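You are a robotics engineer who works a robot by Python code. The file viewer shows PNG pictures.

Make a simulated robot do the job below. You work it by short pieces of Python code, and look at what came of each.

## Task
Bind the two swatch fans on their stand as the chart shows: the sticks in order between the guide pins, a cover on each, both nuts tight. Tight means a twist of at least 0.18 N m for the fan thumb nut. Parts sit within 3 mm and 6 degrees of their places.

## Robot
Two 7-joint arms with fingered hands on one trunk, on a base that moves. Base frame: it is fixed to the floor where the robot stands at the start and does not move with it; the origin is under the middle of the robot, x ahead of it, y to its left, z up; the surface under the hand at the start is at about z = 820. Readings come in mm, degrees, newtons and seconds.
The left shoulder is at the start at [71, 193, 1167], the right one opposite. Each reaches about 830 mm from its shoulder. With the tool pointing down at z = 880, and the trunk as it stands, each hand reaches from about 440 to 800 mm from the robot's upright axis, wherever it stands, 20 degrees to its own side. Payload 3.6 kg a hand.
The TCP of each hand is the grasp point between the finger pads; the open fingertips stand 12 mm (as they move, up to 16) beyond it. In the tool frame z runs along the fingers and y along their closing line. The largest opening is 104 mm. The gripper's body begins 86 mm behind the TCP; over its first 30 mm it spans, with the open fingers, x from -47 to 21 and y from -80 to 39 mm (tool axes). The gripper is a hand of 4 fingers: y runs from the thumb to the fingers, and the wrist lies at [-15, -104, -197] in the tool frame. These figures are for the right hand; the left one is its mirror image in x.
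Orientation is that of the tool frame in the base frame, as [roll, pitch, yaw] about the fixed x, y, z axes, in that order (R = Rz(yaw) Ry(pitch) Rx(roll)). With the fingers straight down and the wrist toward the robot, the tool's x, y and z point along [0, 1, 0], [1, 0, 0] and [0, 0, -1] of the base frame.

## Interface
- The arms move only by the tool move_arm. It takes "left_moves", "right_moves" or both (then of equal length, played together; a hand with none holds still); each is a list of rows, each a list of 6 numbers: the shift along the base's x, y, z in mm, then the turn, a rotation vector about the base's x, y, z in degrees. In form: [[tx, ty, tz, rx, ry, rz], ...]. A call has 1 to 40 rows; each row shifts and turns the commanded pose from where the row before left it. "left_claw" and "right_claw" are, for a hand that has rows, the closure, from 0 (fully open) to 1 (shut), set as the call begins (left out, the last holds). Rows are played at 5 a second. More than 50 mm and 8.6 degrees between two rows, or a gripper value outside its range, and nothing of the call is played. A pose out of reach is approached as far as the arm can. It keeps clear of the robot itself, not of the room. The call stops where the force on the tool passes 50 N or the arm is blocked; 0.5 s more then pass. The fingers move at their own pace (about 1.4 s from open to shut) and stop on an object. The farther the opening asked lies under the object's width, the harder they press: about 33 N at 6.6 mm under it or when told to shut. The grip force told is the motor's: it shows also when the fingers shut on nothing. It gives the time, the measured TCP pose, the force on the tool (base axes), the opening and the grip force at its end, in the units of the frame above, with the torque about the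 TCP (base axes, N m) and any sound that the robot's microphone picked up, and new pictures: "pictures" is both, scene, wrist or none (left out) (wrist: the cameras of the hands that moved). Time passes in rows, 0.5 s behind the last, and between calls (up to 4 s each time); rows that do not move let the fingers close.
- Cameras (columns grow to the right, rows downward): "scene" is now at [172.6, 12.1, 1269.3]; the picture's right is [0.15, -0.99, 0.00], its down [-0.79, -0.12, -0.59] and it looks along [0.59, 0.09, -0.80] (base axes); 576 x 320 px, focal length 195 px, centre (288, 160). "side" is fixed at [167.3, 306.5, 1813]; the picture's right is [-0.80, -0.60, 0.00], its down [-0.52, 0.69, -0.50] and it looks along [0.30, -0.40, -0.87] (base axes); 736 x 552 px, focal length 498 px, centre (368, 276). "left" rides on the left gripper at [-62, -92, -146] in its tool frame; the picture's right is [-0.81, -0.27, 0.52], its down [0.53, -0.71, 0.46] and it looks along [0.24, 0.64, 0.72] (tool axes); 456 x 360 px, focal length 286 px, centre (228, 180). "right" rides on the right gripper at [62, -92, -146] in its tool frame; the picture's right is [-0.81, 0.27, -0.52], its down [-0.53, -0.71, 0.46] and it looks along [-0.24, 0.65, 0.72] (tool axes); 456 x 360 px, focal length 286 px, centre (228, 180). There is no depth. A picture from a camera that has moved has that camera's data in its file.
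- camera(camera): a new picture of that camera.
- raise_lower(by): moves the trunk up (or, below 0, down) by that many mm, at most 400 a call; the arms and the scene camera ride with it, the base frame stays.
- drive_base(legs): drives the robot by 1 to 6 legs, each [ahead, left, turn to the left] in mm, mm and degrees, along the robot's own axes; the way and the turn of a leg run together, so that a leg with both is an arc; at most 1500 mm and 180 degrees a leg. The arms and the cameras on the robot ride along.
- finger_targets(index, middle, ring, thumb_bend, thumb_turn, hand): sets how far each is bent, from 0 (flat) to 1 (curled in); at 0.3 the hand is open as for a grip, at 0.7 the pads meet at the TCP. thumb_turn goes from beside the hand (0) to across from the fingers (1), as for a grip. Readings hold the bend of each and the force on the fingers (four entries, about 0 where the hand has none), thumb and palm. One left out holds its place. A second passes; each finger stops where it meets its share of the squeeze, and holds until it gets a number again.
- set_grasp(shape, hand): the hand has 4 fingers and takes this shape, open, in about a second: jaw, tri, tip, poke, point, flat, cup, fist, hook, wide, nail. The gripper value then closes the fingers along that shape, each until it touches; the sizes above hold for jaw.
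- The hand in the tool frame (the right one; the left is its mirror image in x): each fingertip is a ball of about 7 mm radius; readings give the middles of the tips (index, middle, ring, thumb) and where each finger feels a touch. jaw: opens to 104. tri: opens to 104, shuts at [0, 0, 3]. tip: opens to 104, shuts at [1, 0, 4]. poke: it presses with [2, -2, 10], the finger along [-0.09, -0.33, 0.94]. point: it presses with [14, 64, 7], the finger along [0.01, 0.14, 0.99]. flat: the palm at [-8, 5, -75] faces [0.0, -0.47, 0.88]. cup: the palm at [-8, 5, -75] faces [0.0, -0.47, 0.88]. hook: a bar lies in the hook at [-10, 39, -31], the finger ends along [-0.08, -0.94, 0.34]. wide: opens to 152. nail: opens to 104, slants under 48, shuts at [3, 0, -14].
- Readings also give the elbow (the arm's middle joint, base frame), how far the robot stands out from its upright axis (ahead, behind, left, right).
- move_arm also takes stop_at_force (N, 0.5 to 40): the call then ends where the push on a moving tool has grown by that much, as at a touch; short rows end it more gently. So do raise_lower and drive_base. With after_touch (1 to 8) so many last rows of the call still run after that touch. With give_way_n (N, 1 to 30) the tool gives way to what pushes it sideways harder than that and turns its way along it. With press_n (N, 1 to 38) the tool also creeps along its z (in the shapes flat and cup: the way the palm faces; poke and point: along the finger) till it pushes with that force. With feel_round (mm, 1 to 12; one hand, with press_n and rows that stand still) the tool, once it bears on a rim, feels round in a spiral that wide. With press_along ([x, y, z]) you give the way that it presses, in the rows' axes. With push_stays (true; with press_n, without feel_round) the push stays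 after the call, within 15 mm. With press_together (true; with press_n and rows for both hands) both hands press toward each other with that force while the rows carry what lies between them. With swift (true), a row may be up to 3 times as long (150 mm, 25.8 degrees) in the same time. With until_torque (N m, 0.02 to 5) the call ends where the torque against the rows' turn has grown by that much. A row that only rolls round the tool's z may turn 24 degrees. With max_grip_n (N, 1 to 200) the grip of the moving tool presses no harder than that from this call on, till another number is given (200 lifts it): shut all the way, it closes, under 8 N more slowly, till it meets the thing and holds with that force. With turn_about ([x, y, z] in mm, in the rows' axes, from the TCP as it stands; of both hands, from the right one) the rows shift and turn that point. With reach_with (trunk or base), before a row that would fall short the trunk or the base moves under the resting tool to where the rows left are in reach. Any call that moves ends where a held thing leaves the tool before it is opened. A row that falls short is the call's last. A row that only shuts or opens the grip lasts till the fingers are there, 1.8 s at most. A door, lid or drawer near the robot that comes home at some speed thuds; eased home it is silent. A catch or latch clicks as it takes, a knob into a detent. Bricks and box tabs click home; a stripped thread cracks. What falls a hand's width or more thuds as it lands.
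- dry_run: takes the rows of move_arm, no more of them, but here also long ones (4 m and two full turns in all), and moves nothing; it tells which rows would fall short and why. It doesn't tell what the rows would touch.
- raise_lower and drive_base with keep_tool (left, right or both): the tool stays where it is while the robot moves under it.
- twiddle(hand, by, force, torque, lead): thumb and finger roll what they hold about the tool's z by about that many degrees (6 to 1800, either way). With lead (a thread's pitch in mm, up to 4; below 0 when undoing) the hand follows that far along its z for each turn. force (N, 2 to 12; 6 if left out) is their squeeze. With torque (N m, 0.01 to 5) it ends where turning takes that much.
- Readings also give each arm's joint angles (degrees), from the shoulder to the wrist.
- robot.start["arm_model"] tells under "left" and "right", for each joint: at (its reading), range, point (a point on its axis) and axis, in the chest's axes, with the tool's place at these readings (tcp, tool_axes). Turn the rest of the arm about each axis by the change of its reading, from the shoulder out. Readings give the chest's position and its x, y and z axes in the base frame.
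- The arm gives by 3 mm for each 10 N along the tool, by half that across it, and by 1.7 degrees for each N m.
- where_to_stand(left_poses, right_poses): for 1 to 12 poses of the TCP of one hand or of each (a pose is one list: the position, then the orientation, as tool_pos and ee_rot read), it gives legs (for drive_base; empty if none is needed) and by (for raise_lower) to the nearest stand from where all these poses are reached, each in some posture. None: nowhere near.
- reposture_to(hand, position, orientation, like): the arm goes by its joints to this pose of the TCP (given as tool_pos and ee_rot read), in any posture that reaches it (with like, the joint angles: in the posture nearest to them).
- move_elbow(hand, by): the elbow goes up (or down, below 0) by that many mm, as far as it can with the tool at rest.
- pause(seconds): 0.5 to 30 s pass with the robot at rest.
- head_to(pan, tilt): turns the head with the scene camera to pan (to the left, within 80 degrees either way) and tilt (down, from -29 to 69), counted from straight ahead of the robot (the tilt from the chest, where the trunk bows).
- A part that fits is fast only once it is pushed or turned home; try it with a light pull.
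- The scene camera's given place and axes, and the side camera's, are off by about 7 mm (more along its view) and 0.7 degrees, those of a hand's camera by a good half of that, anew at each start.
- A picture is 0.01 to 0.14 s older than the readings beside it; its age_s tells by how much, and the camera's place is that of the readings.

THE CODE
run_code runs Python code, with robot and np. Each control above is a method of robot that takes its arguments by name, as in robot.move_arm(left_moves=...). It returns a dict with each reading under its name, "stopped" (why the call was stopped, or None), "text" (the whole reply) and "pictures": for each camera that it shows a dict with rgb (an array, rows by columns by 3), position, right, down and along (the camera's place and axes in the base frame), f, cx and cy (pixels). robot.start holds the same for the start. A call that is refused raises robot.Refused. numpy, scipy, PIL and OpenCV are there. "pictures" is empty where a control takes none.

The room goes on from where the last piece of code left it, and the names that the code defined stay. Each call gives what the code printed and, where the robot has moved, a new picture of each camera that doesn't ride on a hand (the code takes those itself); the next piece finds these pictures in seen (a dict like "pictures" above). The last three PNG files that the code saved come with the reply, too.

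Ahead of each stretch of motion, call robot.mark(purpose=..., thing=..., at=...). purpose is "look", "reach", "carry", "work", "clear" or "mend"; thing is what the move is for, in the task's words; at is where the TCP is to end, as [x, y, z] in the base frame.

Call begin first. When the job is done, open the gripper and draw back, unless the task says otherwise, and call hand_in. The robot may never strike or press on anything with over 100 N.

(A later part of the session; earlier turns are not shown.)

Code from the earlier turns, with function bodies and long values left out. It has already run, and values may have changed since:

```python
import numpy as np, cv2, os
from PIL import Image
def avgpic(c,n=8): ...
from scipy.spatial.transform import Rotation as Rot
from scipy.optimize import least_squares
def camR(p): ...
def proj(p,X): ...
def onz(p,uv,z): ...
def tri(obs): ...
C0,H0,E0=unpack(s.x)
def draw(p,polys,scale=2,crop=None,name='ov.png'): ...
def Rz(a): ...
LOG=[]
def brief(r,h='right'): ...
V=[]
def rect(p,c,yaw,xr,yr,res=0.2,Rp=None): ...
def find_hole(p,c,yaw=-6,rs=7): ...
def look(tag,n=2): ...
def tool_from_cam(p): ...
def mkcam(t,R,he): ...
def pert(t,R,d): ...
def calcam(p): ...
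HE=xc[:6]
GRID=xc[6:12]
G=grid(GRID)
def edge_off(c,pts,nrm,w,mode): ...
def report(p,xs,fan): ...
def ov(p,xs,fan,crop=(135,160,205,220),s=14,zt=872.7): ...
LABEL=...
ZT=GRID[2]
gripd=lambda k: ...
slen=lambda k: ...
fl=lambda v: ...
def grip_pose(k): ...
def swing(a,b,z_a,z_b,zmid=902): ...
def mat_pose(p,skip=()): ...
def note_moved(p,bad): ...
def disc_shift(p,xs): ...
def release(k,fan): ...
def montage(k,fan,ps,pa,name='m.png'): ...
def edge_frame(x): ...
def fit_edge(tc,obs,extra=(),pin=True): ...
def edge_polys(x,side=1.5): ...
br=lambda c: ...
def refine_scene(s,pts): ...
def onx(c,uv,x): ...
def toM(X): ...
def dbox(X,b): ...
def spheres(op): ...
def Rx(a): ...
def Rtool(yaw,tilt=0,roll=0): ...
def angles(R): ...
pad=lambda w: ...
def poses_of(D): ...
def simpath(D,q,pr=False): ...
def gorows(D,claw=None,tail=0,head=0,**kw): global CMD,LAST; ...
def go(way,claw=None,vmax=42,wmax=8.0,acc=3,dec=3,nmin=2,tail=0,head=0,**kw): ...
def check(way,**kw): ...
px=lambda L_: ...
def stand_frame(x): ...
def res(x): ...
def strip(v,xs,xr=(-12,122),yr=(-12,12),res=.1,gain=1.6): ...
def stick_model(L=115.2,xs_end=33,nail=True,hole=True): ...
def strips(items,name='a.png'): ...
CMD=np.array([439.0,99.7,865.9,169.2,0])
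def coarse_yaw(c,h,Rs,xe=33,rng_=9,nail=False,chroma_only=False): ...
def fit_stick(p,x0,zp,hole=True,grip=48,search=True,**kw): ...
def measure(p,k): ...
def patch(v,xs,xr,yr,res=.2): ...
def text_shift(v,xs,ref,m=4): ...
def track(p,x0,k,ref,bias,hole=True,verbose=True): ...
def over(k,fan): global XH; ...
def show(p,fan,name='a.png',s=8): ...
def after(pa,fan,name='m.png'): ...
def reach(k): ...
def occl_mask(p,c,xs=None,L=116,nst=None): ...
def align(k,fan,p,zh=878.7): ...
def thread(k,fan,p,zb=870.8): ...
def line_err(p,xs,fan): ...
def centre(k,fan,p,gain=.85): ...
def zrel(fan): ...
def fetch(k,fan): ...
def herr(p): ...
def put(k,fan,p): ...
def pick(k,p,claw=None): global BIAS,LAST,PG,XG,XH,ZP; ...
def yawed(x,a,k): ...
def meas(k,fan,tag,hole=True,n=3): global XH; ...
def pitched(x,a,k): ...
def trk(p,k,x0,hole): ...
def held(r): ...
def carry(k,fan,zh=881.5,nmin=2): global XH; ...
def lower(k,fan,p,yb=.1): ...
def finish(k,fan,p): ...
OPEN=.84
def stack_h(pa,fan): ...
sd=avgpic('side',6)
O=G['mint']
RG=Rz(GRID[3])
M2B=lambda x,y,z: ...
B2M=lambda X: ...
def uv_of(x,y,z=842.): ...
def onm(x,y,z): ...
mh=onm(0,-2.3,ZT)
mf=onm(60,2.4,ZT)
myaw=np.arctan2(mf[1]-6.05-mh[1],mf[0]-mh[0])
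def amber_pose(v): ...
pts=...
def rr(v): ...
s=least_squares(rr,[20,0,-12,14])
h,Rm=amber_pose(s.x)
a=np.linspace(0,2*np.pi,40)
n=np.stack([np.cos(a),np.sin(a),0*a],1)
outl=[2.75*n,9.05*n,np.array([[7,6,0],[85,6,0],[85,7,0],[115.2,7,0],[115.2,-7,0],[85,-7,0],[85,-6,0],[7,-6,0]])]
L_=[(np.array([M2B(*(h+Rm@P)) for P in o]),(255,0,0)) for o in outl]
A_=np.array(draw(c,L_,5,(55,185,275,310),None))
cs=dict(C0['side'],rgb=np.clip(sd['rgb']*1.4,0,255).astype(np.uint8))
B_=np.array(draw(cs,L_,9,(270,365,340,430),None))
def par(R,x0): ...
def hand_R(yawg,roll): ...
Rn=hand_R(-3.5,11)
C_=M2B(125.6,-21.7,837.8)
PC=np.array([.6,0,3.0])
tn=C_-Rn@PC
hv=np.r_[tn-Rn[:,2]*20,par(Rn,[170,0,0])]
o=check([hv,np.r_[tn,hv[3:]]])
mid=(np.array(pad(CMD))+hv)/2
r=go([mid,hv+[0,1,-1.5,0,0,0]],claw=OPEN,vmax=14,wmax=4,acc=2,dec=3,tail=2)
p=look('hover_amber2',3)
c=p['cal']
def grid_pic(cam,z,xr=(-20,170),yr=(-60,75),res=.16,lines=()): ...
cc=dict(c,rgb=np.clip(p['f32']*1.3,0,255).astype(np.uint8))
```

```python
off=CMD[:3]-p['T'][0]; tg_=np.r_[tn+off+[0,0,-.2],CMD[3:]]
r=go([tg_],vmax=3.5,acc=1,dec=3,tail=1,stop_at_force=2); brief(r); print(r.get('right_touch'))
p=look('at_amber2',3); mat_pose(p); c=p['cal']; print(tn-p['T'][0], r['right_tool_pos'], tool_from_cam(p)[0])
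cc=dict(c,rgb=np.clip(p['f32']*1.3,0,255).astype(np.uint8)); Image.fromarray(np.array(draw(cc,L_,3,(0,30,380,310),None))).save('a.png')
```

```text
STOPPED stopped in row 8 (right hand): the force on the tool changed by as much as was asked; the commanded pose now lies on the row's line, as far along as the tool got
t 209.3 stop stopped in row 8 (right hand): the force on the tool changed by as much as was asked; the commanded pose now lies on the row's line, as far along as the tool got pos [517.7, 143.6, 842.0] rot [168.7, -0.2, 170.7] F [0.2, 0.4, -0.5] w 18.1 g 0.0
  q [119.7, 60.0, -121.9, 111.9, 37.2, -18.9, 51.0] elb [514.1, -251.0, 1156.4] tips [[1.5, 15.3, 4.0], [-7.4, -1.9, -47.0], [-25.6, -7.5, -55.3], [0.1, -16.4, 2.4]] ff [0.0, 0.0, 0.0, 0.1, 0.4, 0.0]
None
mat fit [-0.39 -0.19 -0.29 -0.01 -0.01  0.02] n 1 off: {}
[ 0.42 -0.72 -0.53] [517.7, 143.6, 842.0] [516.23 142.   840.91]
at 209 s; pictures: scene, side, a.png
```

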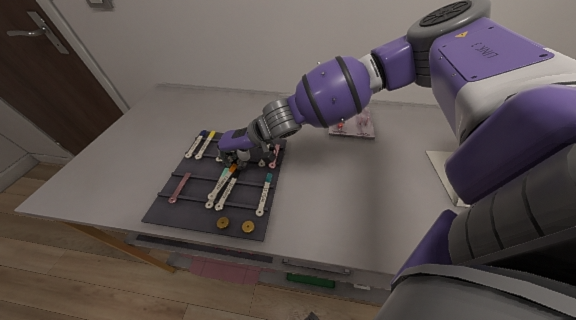

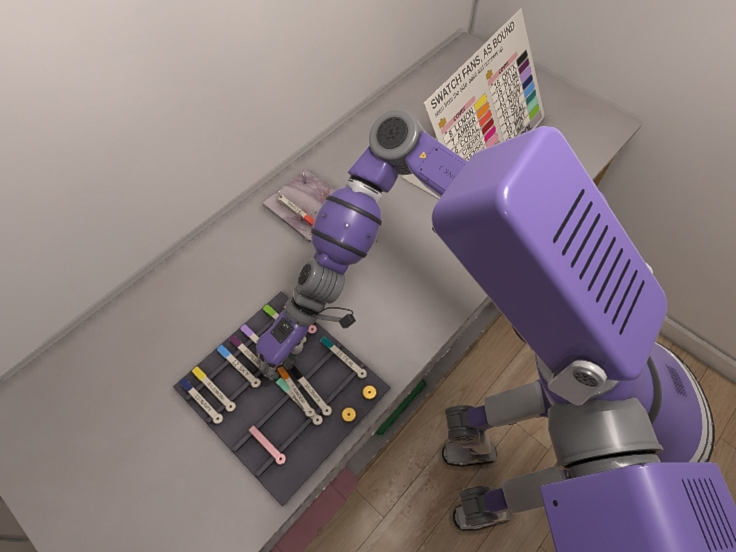

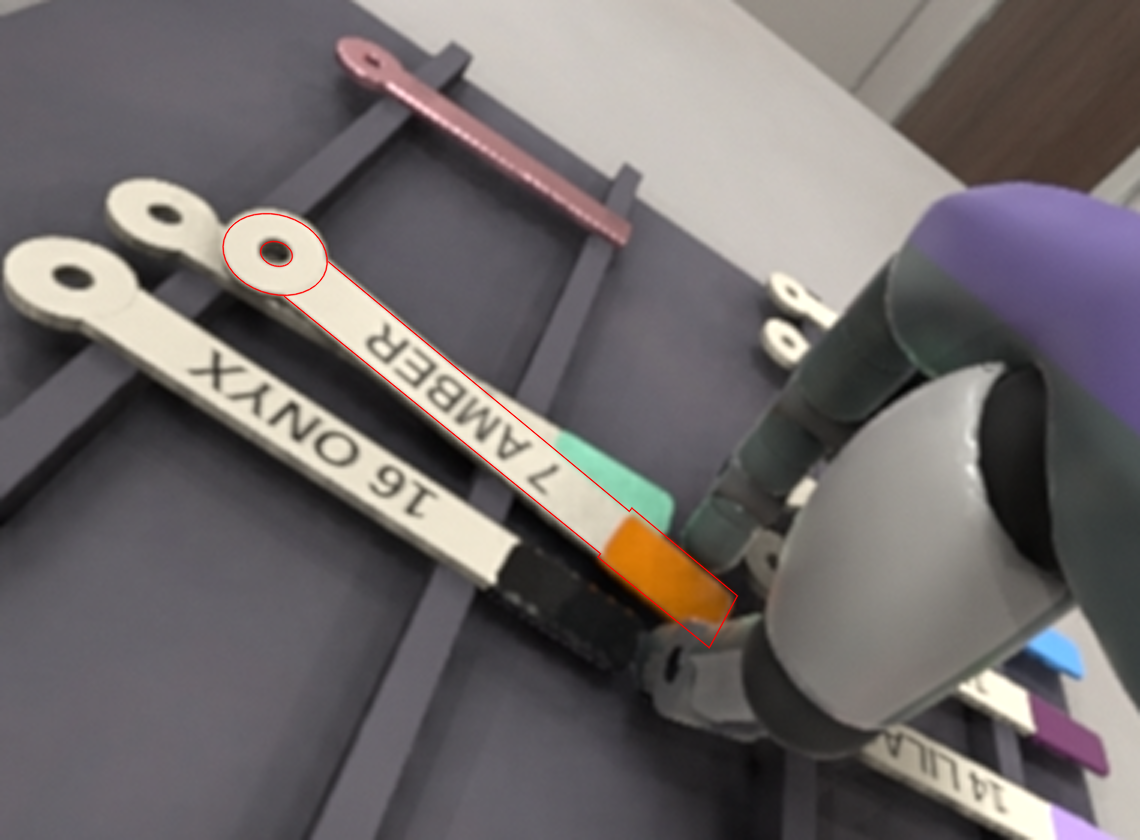

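```python
Rn2=hand_R(-9.0,12); t2=np.r_[CMD[:3]+[0,-.4,-.4],par(Rn2,CMD[3:])]; print(t2-CMD)
D=np.array([pad(CMD),(np.array(pad(CMD))+t2)/2,t2])
r=gorows(D,claw=1.0,tail=5,max_grip_n=8); brief(r); print(r.get('right_touch'),r.get('right_mean force'))
p=look('grip_amber2',3); mat_pose(p); c=p['cal']; print(tn-p['T'][0], r['right_tool_pos'], tool_from_cam(p)[0])
cc=dict(c,rgb=np.clip(p['f32']*1.3,0,255).astype(np.uint8)); Image.fromarray(np.array(draw(cc,L_,3,(0,30,380,310),None))).save('a.png')
```

```text
[ 0.  -0.4 -0.4 -5.5 -0.  -1. ]
t 210.8 stop None pos [517.8, 143.5, 842.3] rot [167.8, -0.5, 165.3] F [-0.4, -0.7, 3.2] w 7.7 g 5.2
  q [113.1, 61.7, -114.3, 114.4, 29.5, -25.3, 59.0] elb [509.1, -258.3, 1139.5] tips [[0.6, 8.1, 2.6], [-7.8, -3.5, -53.6], [-25.0, -6.0, -61.8], [-0.5, -8.7, 2.3]] ff [2.8, 0.0, 0.0, 0.1, 3.2, 0.0]
[[2.0, 1.3, 4.8], None, None, [1.4, -8.5, 10.1]] [0.11, -0.45, 2.22]
mat fit [0. 0. 0. 0. 0. 0.] n 0 off: {}
[ 0.29 -0.76 -1.28] [517.8, 143.5, 842.3] [515.44 141.78 841.61]
at 211 s; pictures: scene, side, a.png
```

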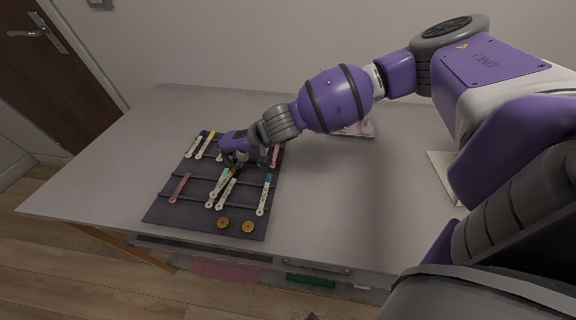

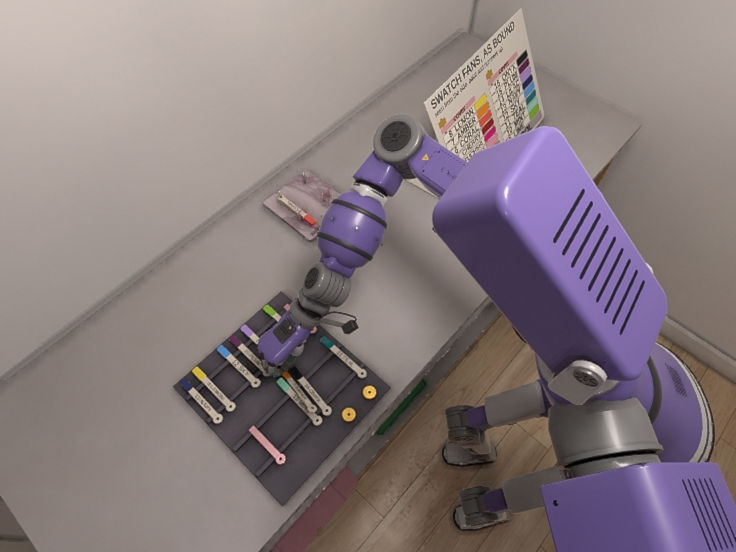

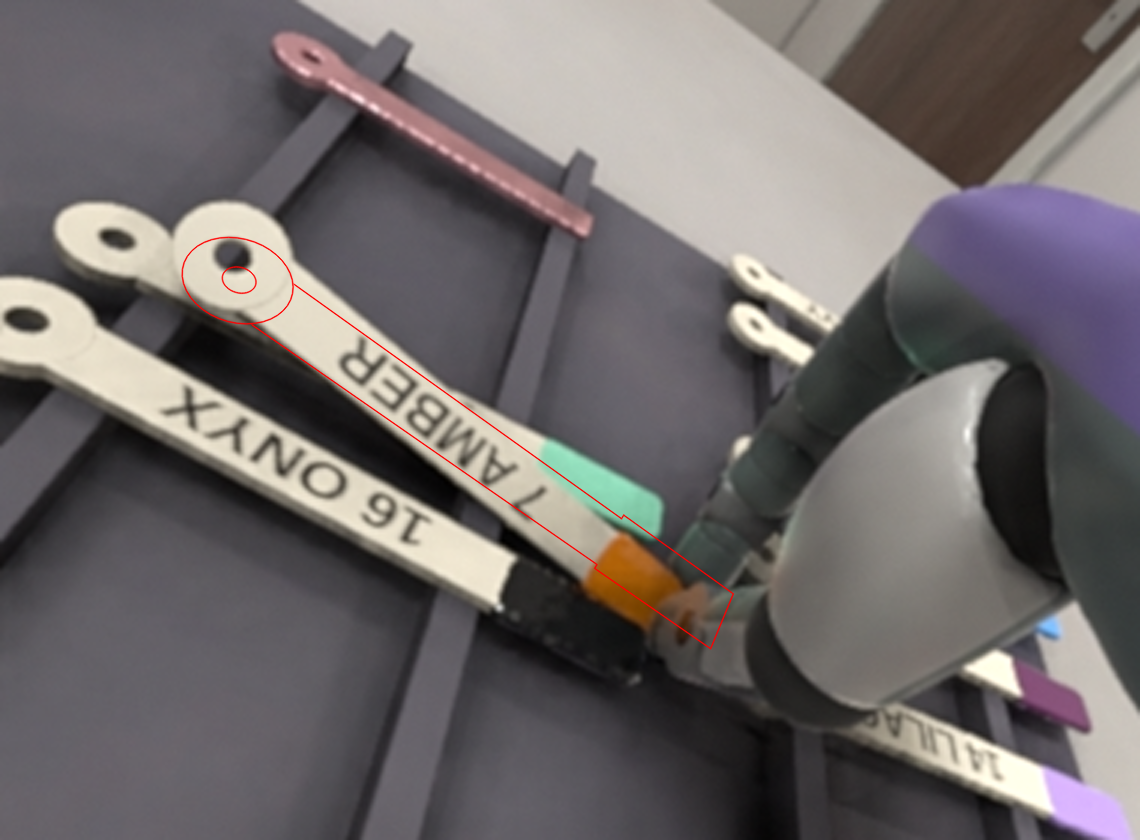

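```python
for c_,r_ in LOG:
    if 66<r_['t']<72 or r_['t']>207:
        R_=Rot.from_euler('xyz',r_['right_ee_rot'],degrees=True).as_matrix(); t_=np.array(r_['right_tool_pos']); th=t_+R_@r_['right_fingertips'][3]
        T_=r_.get('right_touch'); print(r_['t'],c_,t_,'thumb ctr z %.1f'%th[2],'F',r_['right_ft_force'],r_['right_finger forces'],[None if x is None else (x,B2M(t_+R_@x).round(1).tolist()) for x in T_] if T_ else None)
p=V[-1]
# pose from hole, disc and nail corners
P_=[((0,0,0),(232,257)),((85,7,0),(623,535)),((85,-7,0),(583,585))]
def uvp(q): return np.array([q[0]/3,q[1]/3+30])
def pose6(v): return np.array(v[:3]),Rot.from_euler('ZYX',v[3:],degrees=True).as_matrix()
c=p['cal']
def rr(v):
    h,Rm=pose6(v); out=[]
    for P,q_ in P_: out+=list((proj(c,M2B(*(h+Rm@P)))-uvp(q_))/.6)
    s_=(82-(h+Rm@[0,-6,-3])[0])/Rm[0,0]; out.append(((h+Rm@[s_,-6,-3])[2]-837)/.3); out.append((v[5]-50)/8)
    return np.array(out)
s=least_squares(rr,[20,-3,848,-11,6,45]); print(s.x,s.fun); h,Rm=pose6(s.x)
for P in [(0,-9,-3),(0,9,0),(108,7,0),(108,7,-3),(108,-7,0),(108,-7,-3),(115,-7,-3)]:
    X=h+Rm@P; print(P,X,'tool',p['T'][1].T@(M2B(*X)-p['T'][0]))
L2=[(np.array([M2B(*(h+Rm@P)) for P in o]),(255,0,0)) for o in outl]
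cc=dict(c,rgb=np.clip(p['f32']*1.5,0,255).astype(np.uint8)); Image.fromarray(np.array(draw(cc,L2,4,(0,70,290,290),None))).save('a.png')
sd=avgpic('side',4); sc=avgpic('scene',4)
Image.fromarray(np.hstack([cv2.resize(np.clip(sc['rgb'][140:220,190:280]*1.6,0,255).astype(np.uint8),None,fx=8,fy=8,interpolation=cv2.INTER_CUBIC),cv2.resize(np.clip(sd['rgb'][350:430,250:340]*1.5,0,255).astype(np.uint8),None,fx=8,fy=8,interpolation=cv2.INTER_CUBIC)])).save('b.png')
```

```text
66.4 [433.33 103.82 857.38 168.84   1.83 -30.89] [432.2 103.1 859.1] thumb ctr z 852.9 F [-0.7, 0.2, -0.6] [4.4, 0.0, 0.1, 0.0, 4.5, 0.0] [([1.5, 1.4, 3.3], [44.0, -67.2, 857.0]), None, None, ([1.0, -1.1, 4.2], [44.3, -68.9, 855.0])]
67.9 [434.83 104.37 845.77 168.84   1.83 -30.89] [434.4 103.1 847.3] thumb ctr z 841.1 F [0.2, 0.2, -0.2] [4.5, 0.1, 0.0, 0.1, 4.5, 0.0] [([1.4, 2.1, 4.0], [46.4, -66.0, 845.0]), None, None, ([1.0, -1.2, 4.3], [46.4, -68.7, 843.0])]
71.8 [434.47 102.36 858.25 174.06   0.  ] [433.9 101.7 858.3] thumb ctr z 855.2 F [-0.4, -0.5, 0.2] [0.1, 0.0, 0.0, 0.0, 0.0, 0.0] None
207.1 [516.96 139.61 858.88 170.56   0.   -11.  ] [516.5 138.5 859.7] thumb ctr z 854.1 F [0.0, 0.4, -0.2] [0.0, 0.0, 0.1, 0.0, 0.0, 0.1] None
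209.3 [517.71 143.29 841.97 170.56   0.   -11.  ] [517.7 143.6 842. ] thumb ctr z 836.4 F [0.2, 0.4, -0.5] [0.0, 0.0, 0.0, 0.1, 0.4, 0.0] None
210.8 [517.71 142.89 841.57 165.06   0.   -12.  ] [517.8 143.5 842.3] thumb ctr z 838.2 F [-0.4, -0.7, 3.2] [2.8, 0.0, 0.0, 0.1, 3.2, 0.0] [([2.0, 1.3, 4.8], [124.6, -18.6, 837.9]), None, None, ([1.4, -8.5, 10.1], [123.8, -27.0, 830.6])]
[ 20.52 -11.63 858.14  -7.21  12.8   50.38] [ 0.85  1.18  0.51 -1.3  -2.48  0.49  1.06  0.05]
(0, -9, -3) [ 18.14 -14.79 849.51] tool [107.49  -8.07  -8.46]
(0, 9, 0) [ 22.76  -6.13 864.9 ] tool [104.38   4.23 -21.57]
(108, 7, 0) [126.74 -20.58 839.47] tool [-0.81  0.58  2.73]
(108, 7, -3) [126.61 -18.23 837.61] tool [-0.34  2.43  5.04]
(108, -7, 0) [123.25 -29.13 828.96] tool [  1.25 -10.43  11.13]
(108, -7, -3) [123.12 -26.79 827.09] tool [ 1.72 -8.58 13.44]
(115, -7, -3) [129.9  -27.64 825.54] tool [-5.12 -8.71 14.94]
side noise 0.6139244
scene noise 0.6033546
at 211 s; pictures: a.png, b.png
```

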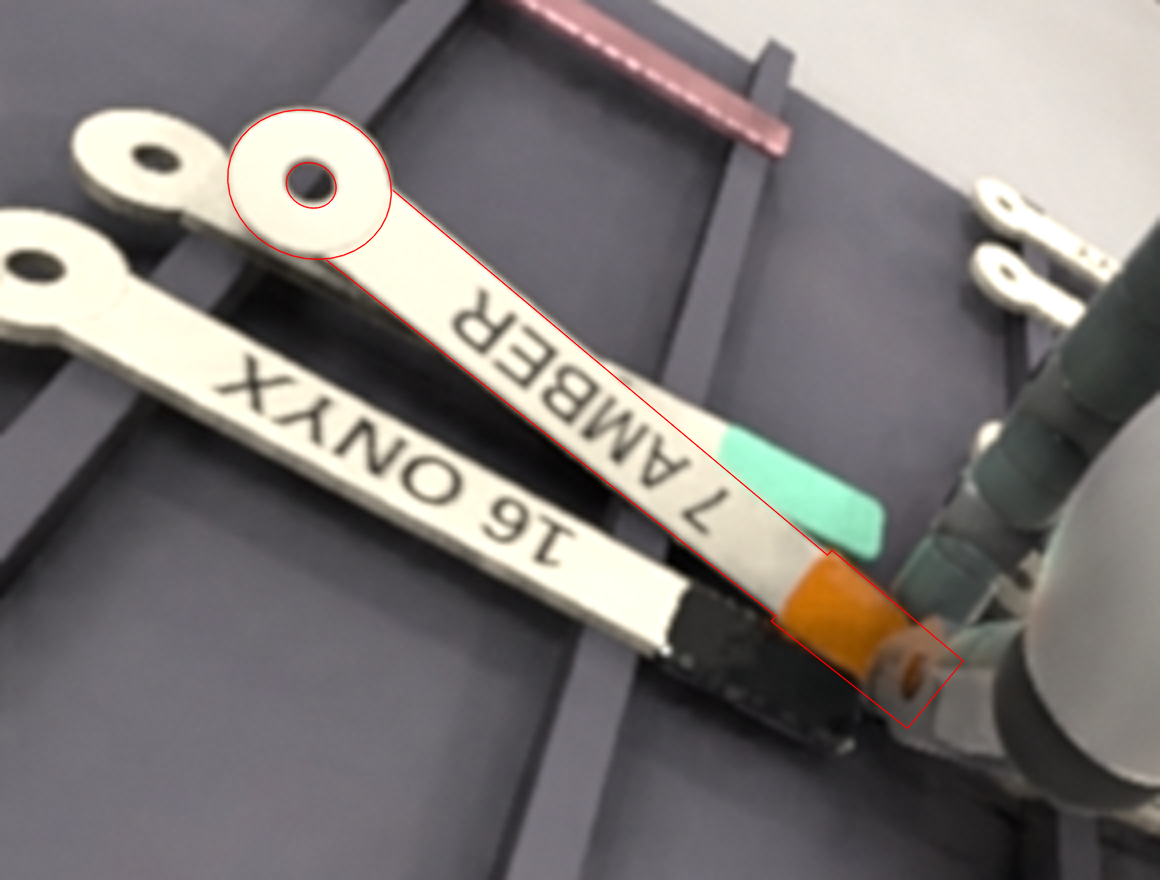

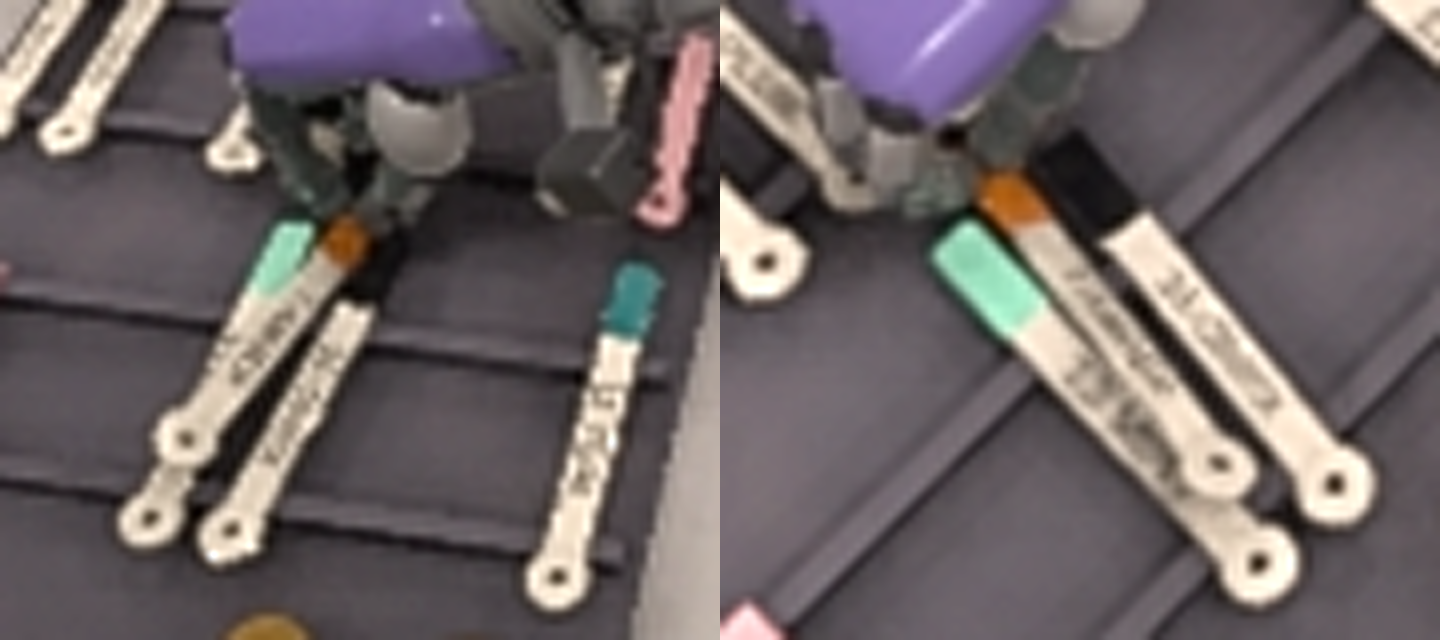

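```python
tags=[(i,v['tag']) for i,v in enumerate(V) if 'cal' in v and any(s_ in v['tag'] for s_ in ('hover','at_','drop','grip'))]
X0=onz(V[[i for i,t_ in tags if t_=='amber_drop'][0]]['cal'],(188/2.6,122/2.6),824); print(B2M(X0))
ims=[];sel=[]
for i,t_ in tags:
    c_=V[i]['cal']; d=(X0-c_['position'])@camR(c_)[:,2]; u=proj(c_,X0)
    if d>50 and 12<u[0]<444 and 12<u[1]<348 and i>12:
        x0,y0=int(u[0])-12,int(u[1])-12; f=V[i]['f32'][y0:y0+24,x0:x0+24]; f=(f-f.min())/(f.max()-f.min())*255
        im=cv2.resize(f.astype(np.uint8),None,fx=12,fy=12,interpolation=cv2.INTER_CUBIC)
        for z,col in ((824,(255,0,0)),):
            uu=(proj(c_,X0)-[x0,y0])*12; cv2.circle(im,(int(uu[0]),int(uu[1])),3,col,-1)
        cv2.putText(im,'%d %s'%(i,t_),(4,14),0,.45,(255,255,0),1); ims.append(im); sel.append((i,x0,y0))
print(sel)
while len(ims)%5: ims.append(ims[0]*0)
Image.fromarray(np.vstack([np.hstack(ims[j:j+5]) for j in range(0,len(ims),5)])).save('a.png')
```

```text
[-59.83 150.71 824.  ]
[(13, 171, 21), (14, 171, 21), (15, 173, 22), (16, 181, 4), (33, 181, 18), (34, 178, 1), (36, 193, 4), (37, 193, 4), (38, 193, 4), (47, 78, 126), (48, 78, 111), (49, 78, 111), (57, 121, 80), (58, 127, 65), (59, 127, 63), (60, 128, 63), (94, 137, 63), (95, 144, 42), (96, 144, 43), (97, 143, 44), (98, 60, 34), (99, 69, 13)]
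at 211 s; pictures: a.png
```

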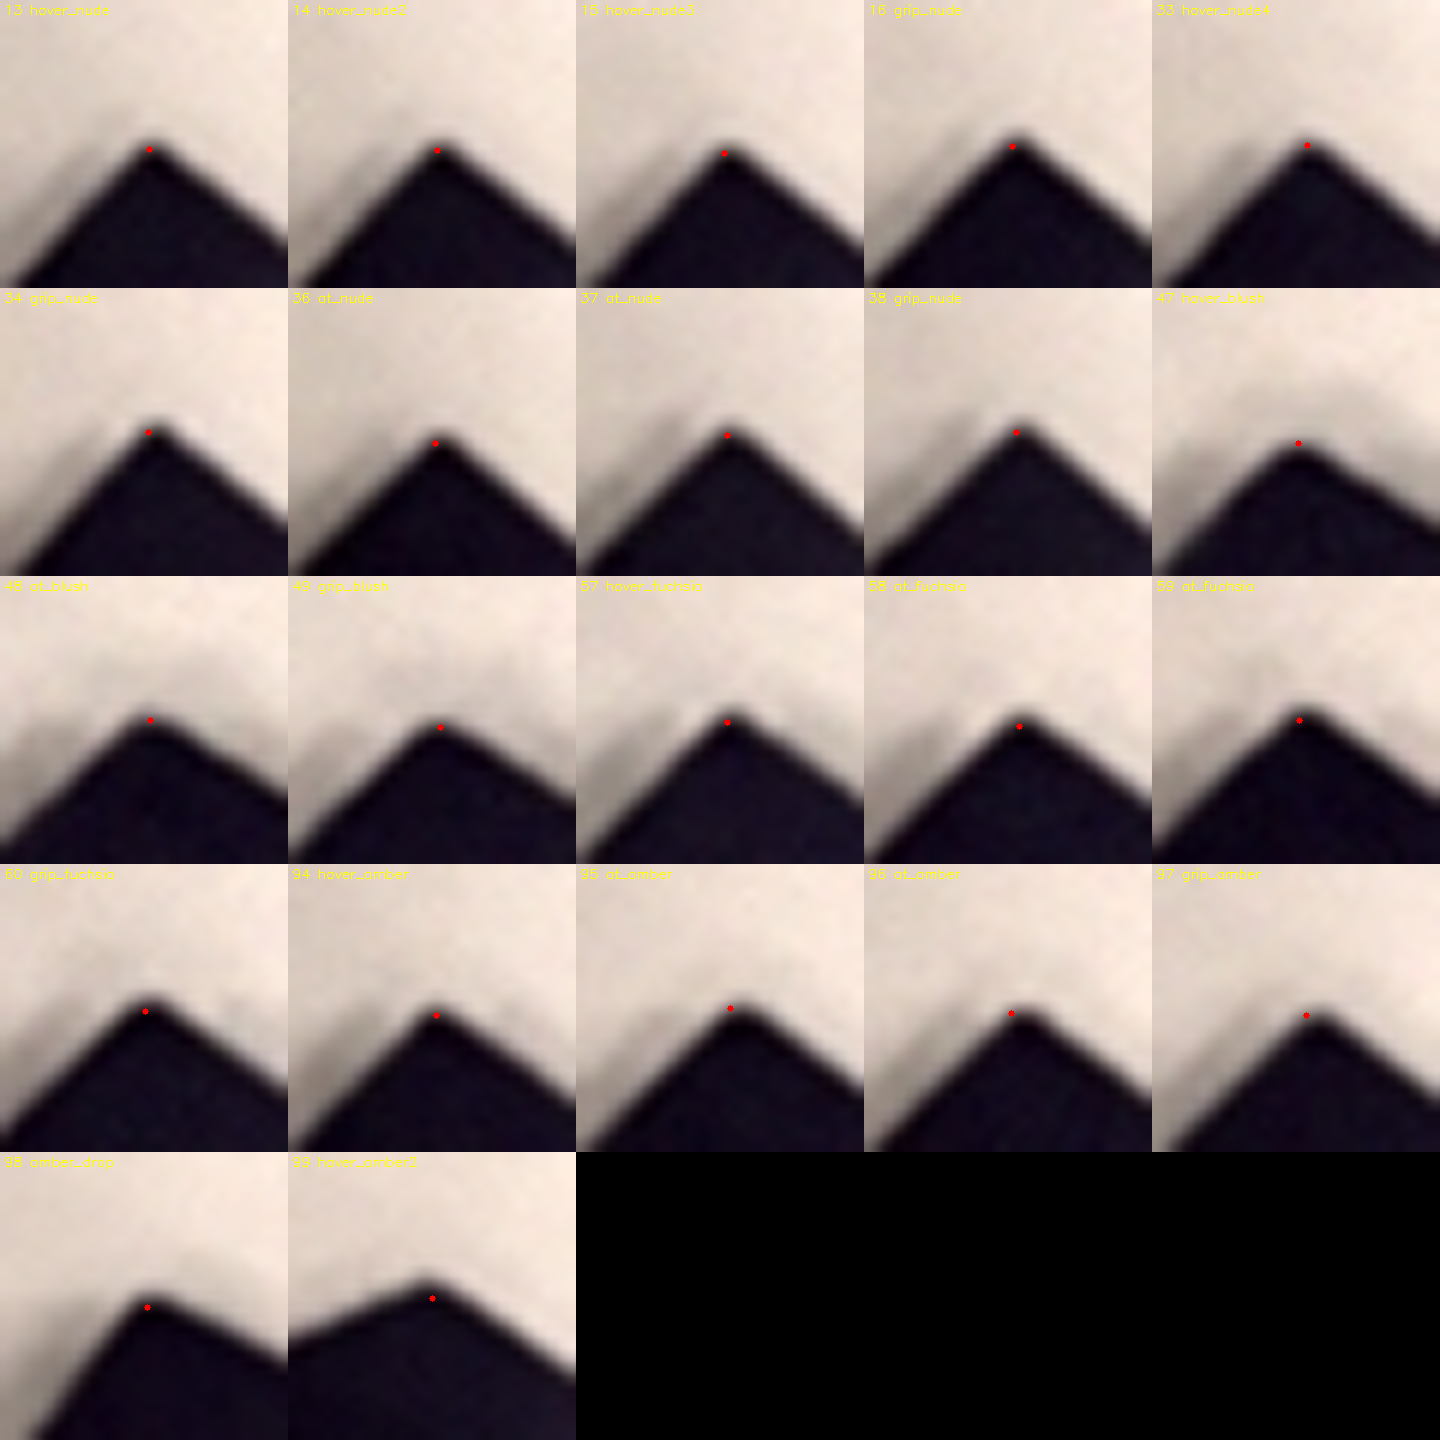

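```python
def corner_uv(v,X,dirs,z=825,rng=(4,30)):
    c_=v['cal']; lines=[]
    for d,n in dirs:
        P=np.array([X+RG@np.r_[d,0]*s_ for s_ in np.arange(rng[0],rng[1],1.5)]); N=np.tile(RG@np.r_[n,0],(len(P),1))
        e,mx=edge_off(c_,P,N,3.5,'mag'); u=np.atleast_2d(proj(c_,P+N*e[:,None])); m=u.mean(0); _,_,vt=np.linalg.svd(u-m); lines.append((vt[1],vt[1]@m))
    return np.linalg.solve([l[0] for l in lines],[l[1] for l in lines])
obs=[(V[i]['cal'],corner_uv(V[i],X0,[((1,0),(0,1)),((0,-1),(-1,0))])) for i,_,_ in sel if i not in (95,96,97,34)]
Xc=tri(obs); print(B2M(Xc)); print([np.round(proj(a,Xc)-u,1).tolist() for a,u in obs])
for i in (95,96,97): print(proj(V[i]['cal'],Xc)-corner_uv(V[i],X0,[((1,0),(0,1)),((0,-1),(-1,0))]))
```

```text
[-60.22 150.51 825.25]
[[0.1, -0.1], [0.1, -0.1], [-0.1, -0.2], [0.0, 0.0], [0.1, -0.2], [-0.1, -0.3], [0.0, -0.1], [-0.1, -0.2], [0.4, -0.4], [0.0, -0.1], [0.1, -0.1], [-0.2, 0.1], [0.0, 0.3], [-0.2, 0.4], [-0.1, 0.4], [0.0, -0.0], [0.2, 0.5], [0.1, 0.3]]
[-0.67 -0.39]
[-0.79 -0.42]
[-0.63 -0.5 ]
at 211 s; pictures: none, as the robot has not moved
```

```python
t3=np.array(pad(CMD))+[0,0,1.0,1.5,0,4.0]
D=np.array([pad(CMD),(np.array(pad(CMD))+t3)/2,t3])
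r=gorows(D,claw=OPEN,tail=3); brief(r); print(r.get('right_touch'),r.get('right_mean force'))
p=look('amber_back',3); mat_pose(p); c=p['cal']; print(p['T'][0], r['right_tool_pos'], tool_from_cam(p)[0])
Image.fromarray(cv2.resize(np.clip(p['f32'][50:310,0:340]*1.4,0,255).astype(np.uint8),None,fx=4,fy=4,interpolation=cv2.INTER_CUBIC)).save('a.png')
sd=avgpic('side',4); sc=avgpic('scene',4)
Image.fromarray(np.hstack([cv2.resize(np.clip(sc['rgb'][140:220,190:280]*1.6,0,255).astype(np.uint8),None,fx=8,fy=8,interpolation=cv2.INTER_CUBIC),cv2.resize(np.clip(sd['rgb'][350:430,250:340]*1.5,0,255).astype(np.uint8),None,fx=8,fy=8,interpolation=cv2.INTER_CUBIC)])).save('b.png')
```

```text
t 212.3 stop None pos [517.6, 143.3, 842.5] rot [171.6, -0.1, 166.7] F [0.2, -0.3, -0.9] w 17.2 g 0.0
  q [119.1, 59.2, -119.6, 113.0, 39.3, -25.6, 52.7] elb [517.9, -242.6, 1156.8] tips [[2.0, 15.3, 3.8], [-9.4, -5.4, -48.7], [-24.6, -7.3, -56.4], [-0.4, -16.2, 3.1]] ff [0.0, 0.1, 0.0, 0.0, 0.0, 0.1]
None [0.24, -0.09, 0.01]
mat fit [0. 0. 0. 0. 0. 0.] n 0 off: {}
[517.53 142.96 842.55] [517.6, 143.3, 842.5] [516.32 141.65 842.63]
side noise 0.61361325
scene noise 0.6031597
at 212 s; pictures: scene, side, a.png, b.png
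```

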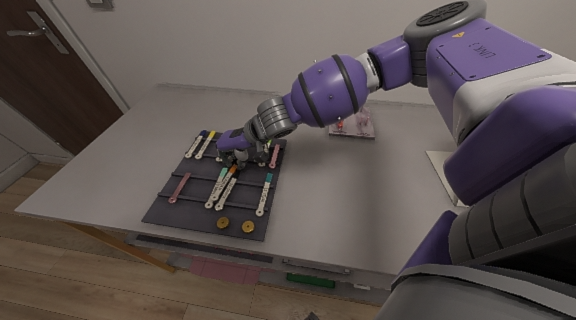

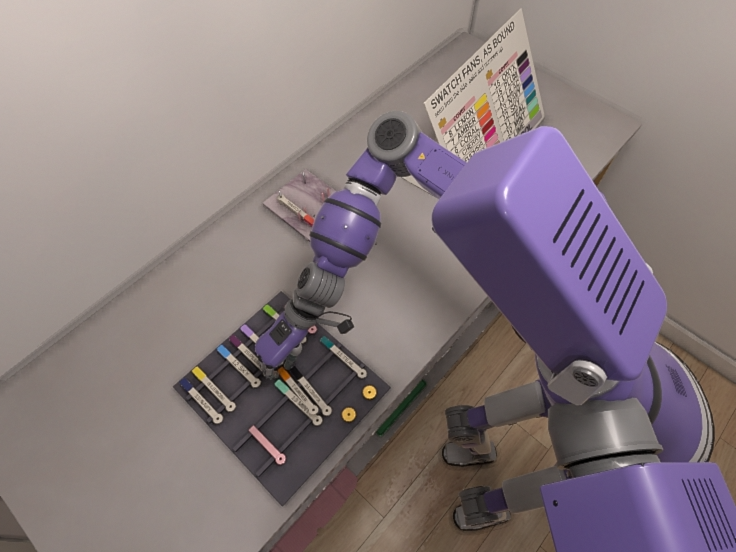

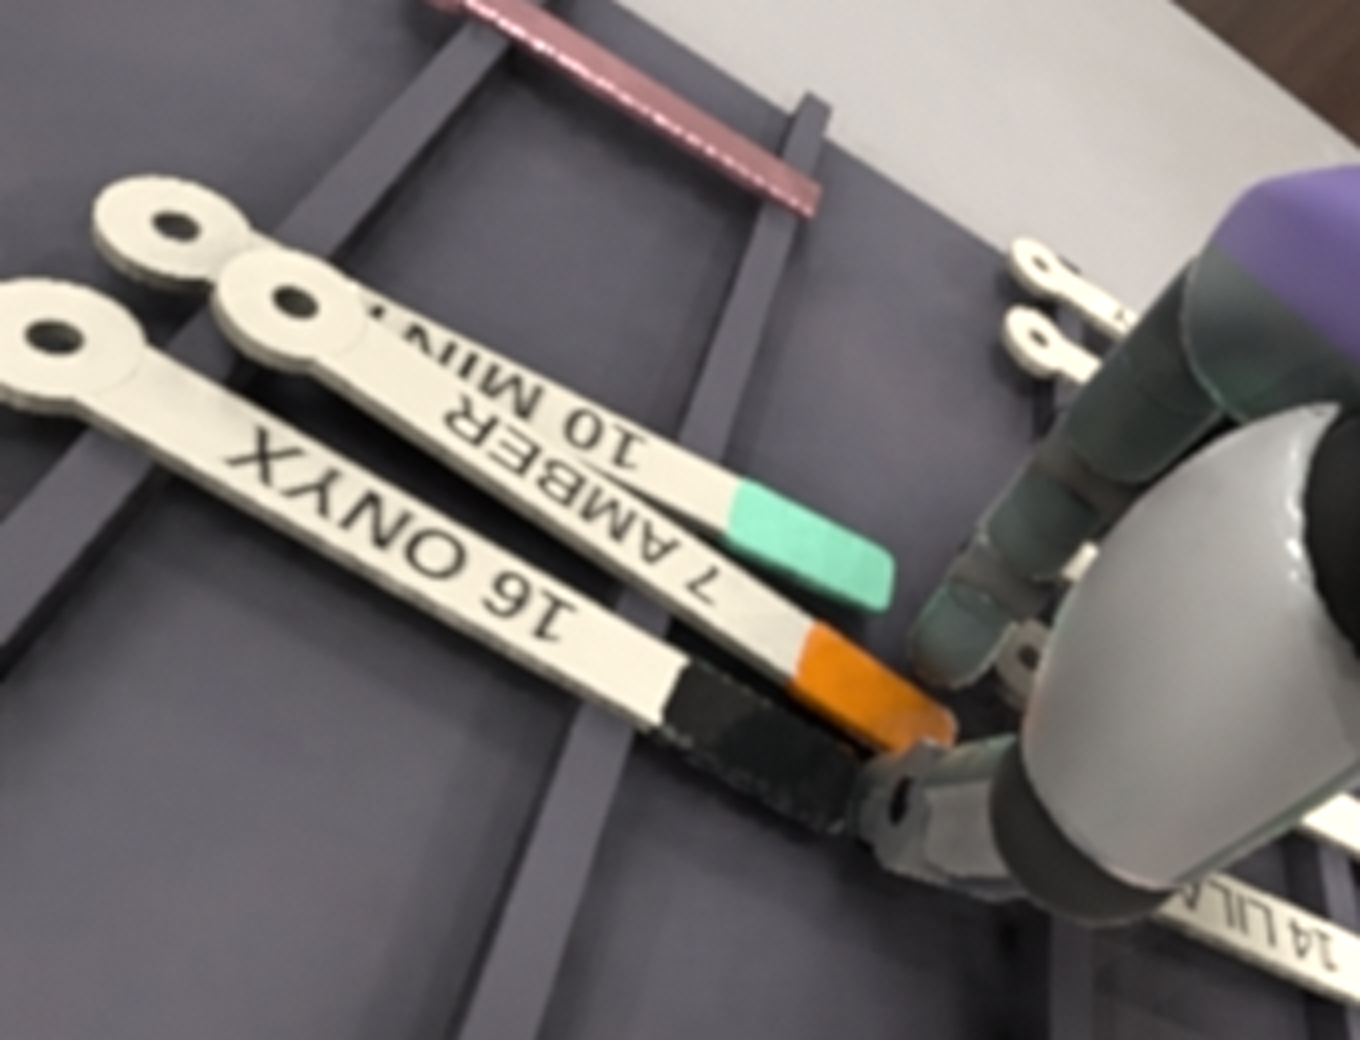

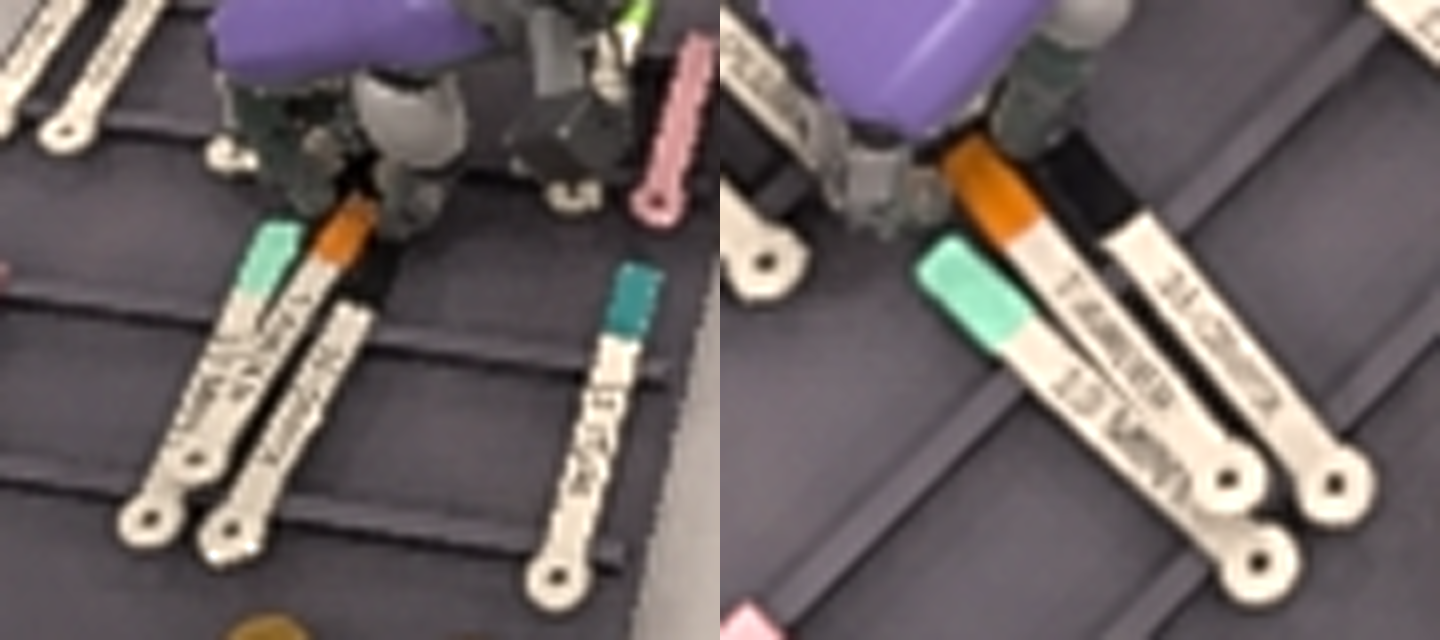

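```python
def lm_pose(p,LM,w=(.6,.08)):
    c=calcam(p); t0,R0=p['T']; obs={}
    for k,X in LM.items():
        co,ro,eo,ci,ri,ei=find_hole(c,X,rs=3)
        print(k,'r %.2f e %.2f'%(ro,eo),(co-X)[:2])
        if abs(ro-9.4)<.6 and eo<.3: obs[k]=proj(c,co)
    def res(d):
        cc=mkcam(*pert(t0,R0,d),HE); return np.r_[np.concatenate([(proj(cc,LM[k])-uv)/.25 for k,uv in obs.items()]),d[:3]/w[0],d[3:]/w[1]]
    s=least_squares(res,np.zeros(6),loss='soft_l1'); p['T']=pert(t0,R0,s.x); p['cal']=dict(p,**mkcam(*p['T'],HE)); print('fit',s.x,s.fun[:-6]); return p['cal']
LM={'navy':G['navy'],'lemon':G['lemon'],'onyx':M2B(-.43,-26.37,ZT)}
c=lm_pose(p,LM)
uvp=lambda q:np.array([q[0]/4,q[1]/4+50])
print('mint hole',B2M(onz(c,uvp((176,226)),ZT)),'nail L',B2M(onz(c,uvp((746,479)),ZT)),'nail R',B2M(onz(c,uvp((723,533)),ZT)),'plum',B2M(onz(c,uvp((1029,658)),ZT)),'onyx nail',B2M(onz(c,uvp((688,658)),ZT)),B2M(onz(c,uvp((662,712)),ZT)))
cs=dict(C0['side'],rgb=sd['rgb'])
uvs=lambda q:np.array([(q[0]-720)/8+250,q[1]/8+350])
for nm,a_,b_ in [('mint',(176,226),(1259,564)),('onyx',(54,338),(1335,484)),('amber',(296,301),(1228,479)),('amber nail start',(805,652),(1023,229))]:
    print(nm,B2M(tri([(c,uvp(a_)),(cs,uvs(b_))])))
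```

```text
navy r 9.43 e 0.11 [1.03 0.45]
lemon r 9.80 e 0.12 [0.98 0.92]
onyx r 9.32 e 0.27 [-0.12  0.81]
fit [-0.12  0.1  -0.65  0.01 -0.03  0.12] [-0.29 -1.27 -0.2   0.11  0.12  0.38]
mint hole [ -0.16  -0.39 839.95] nail L [ 86.11   7.13 839.95] nail R [ 85.04  -6.13 839.95] plum [144.75  -0.15 839.95] onyx nail [ 85.45 -30.84 839.95] [ 84.16 -40.79 839.95]
mint [  0.9    0.39 840.02]
onyx [  0.85 -25.9  840.4 ]
amber [ 19.7   -8.12 846.12]
amber nail start [105.58 -17.97 837.06]
at 212 s; pictures: none, as the robot has not moved
```

```python
pa_=p
sd=avgpic('side',8); sc=avgpic('scene',8)
def shifted(cam,known):
    # shift the principal point so that known holes match
    d=[]
    for X in known:
        co,ro,eo,ci,ri,ei=find_hole(cam,X,rs=5); d.append(proj(cam,ci)-proj(cam,X)); 
    print(np.round(d,2)); d=np.mean(d,0); return dict(cam,cx=cam['cx']+d[0],cy=cam['cy']+d[1])
KN=[M2B(-.43,-26.37,ZT),M2B(-.1,-.6,ZT),G['cover1'],G['teal'],G['lemon']]
cs=shifted(dict(C0['side'],rgb=sd['rgb'],f32=sd.get('f32',sd['rgb'].astype(np.float32))),KN)
def fitA(v0):
    v=np.array(v0,float)
    a=np.radians(np.arange(60,200,10.)); n=np.stack([np.cos(a),np.sin(a),0*a],1)
    xs=np.arange(88,110,2.); 
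    for it in range(3):
        h,Rm=pose6(v); Hs=[]
        co,ro,eo,ci,ri,ei=0,0,0,0,0,0
        pts=[(c,(0,0,0),uvp((296,299)),.3),(c,(85,7,0),uvp((816,622)),.7),(c,(85,-7,0),uvp((791,679)),.7),(c,(115.2,6,0),uvp((958,719)),1.),
             (cs,(0,0,0),uvs((1228,479)),.15),(cs,(85,0,0),uvs((1023,229)),.3),(cs,(115.2,0,0),uvs((957,144)),.4)]
        def rr(v):
            h,Rm=pose6(v); return np.r_[np.concatenate([(proj(cam,M2B(*(h+Rm@P)))-u)/sg for cam,P,u,sg in pts]),v[5]/10]
        s=least_squares(rr,v); v=s.x
    print(v,s.fun); return v
v=fitA([20,-7,844,-7,4,0]); h,Rm=pose6(v)
for P in [(0,9,-3),(0,0,-3),(0,-9,-3),(55,6,-3),(55,-6,-3),(62,6,-3),(62,-6,-3),(106,7,0),(106,-7,0),(115,0,-3)]:
    X=h+Rm@P; print(P,X,'tool',p['T'][1].T@(M2B(*X)-p['T'][0]))
L2=[(np.array([M2B(*(h+Rm@P)) for P in o]),(255,0,0)) for o in outl]
cc=dict(c,rgb=np.clip(p['f32']*1.2,0,255).astype(np.uint8)); Image.fromarray(np.array(draw(cc,L2,6,(40,95,260,265),None))).save('a.png')
Image.fromarray(np.array(draw(dict(cs,rgb=np.clip(sd['rgb']*1.3,0,255).astype(np.uint8)),L2,12,(265,360,340,430),None))).save('b.png')
```

```text
side noise 0.7024527
scene noise 0.6901451
[[-1.28 -0.36]
 [-1.36 -0.31]
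 [-1.43 -0.38]
 [-1.11 -0.25]
 [-1.47 -0.7 ]]
[ 18.64  -8.73 846.28  -7.33   4.6   -3.97] [-0.21  0.34 -0.35 -1.81  0.94  0.24  0.09  0.65 -1.19 -0.64  1.85  0.65  1.04  0.96 -0.4 ]
(0, 9, -3) [ 19.47   0.   842.68] tool [108.33   8.02   0.69]
(0, 0, -3) [ 18.38  -8.91 843.3 ] tool [108.29  -0.77  -1.24]
(0, -9, -3) [ 17.28 -17.82 843.92] tool [108.26  -9.57  -3.16]
(55, 6, -3) [ 73.48  -9.96 838.47] tool [53.48  4.4   4.26]
(55, -6, -3) [ 72.02 -21.84 839.3 ] tool [53.43 -7.33  1.69]
(62, 6, -3) [ 80.4  -10.85 837.91] tool [46.51  4.31  4.79]
(62, -6, -3) [ 78.94 -22.73 838.74] tool [46.46 -7.41  2.22]
(106, 7, 0) [124.29 -15.28 837.3 ] tool [2.41 5.37 5.45]
(106, -7, 0) [122.58 -29.14 838.26] tool [ 2.35 -8.3   2.46]
(115, 0, -3) [132.07 -23.53 834.08] tool [-6.36 -2.22  7.57]
at 212 s; pictures: a.png, b.png
```

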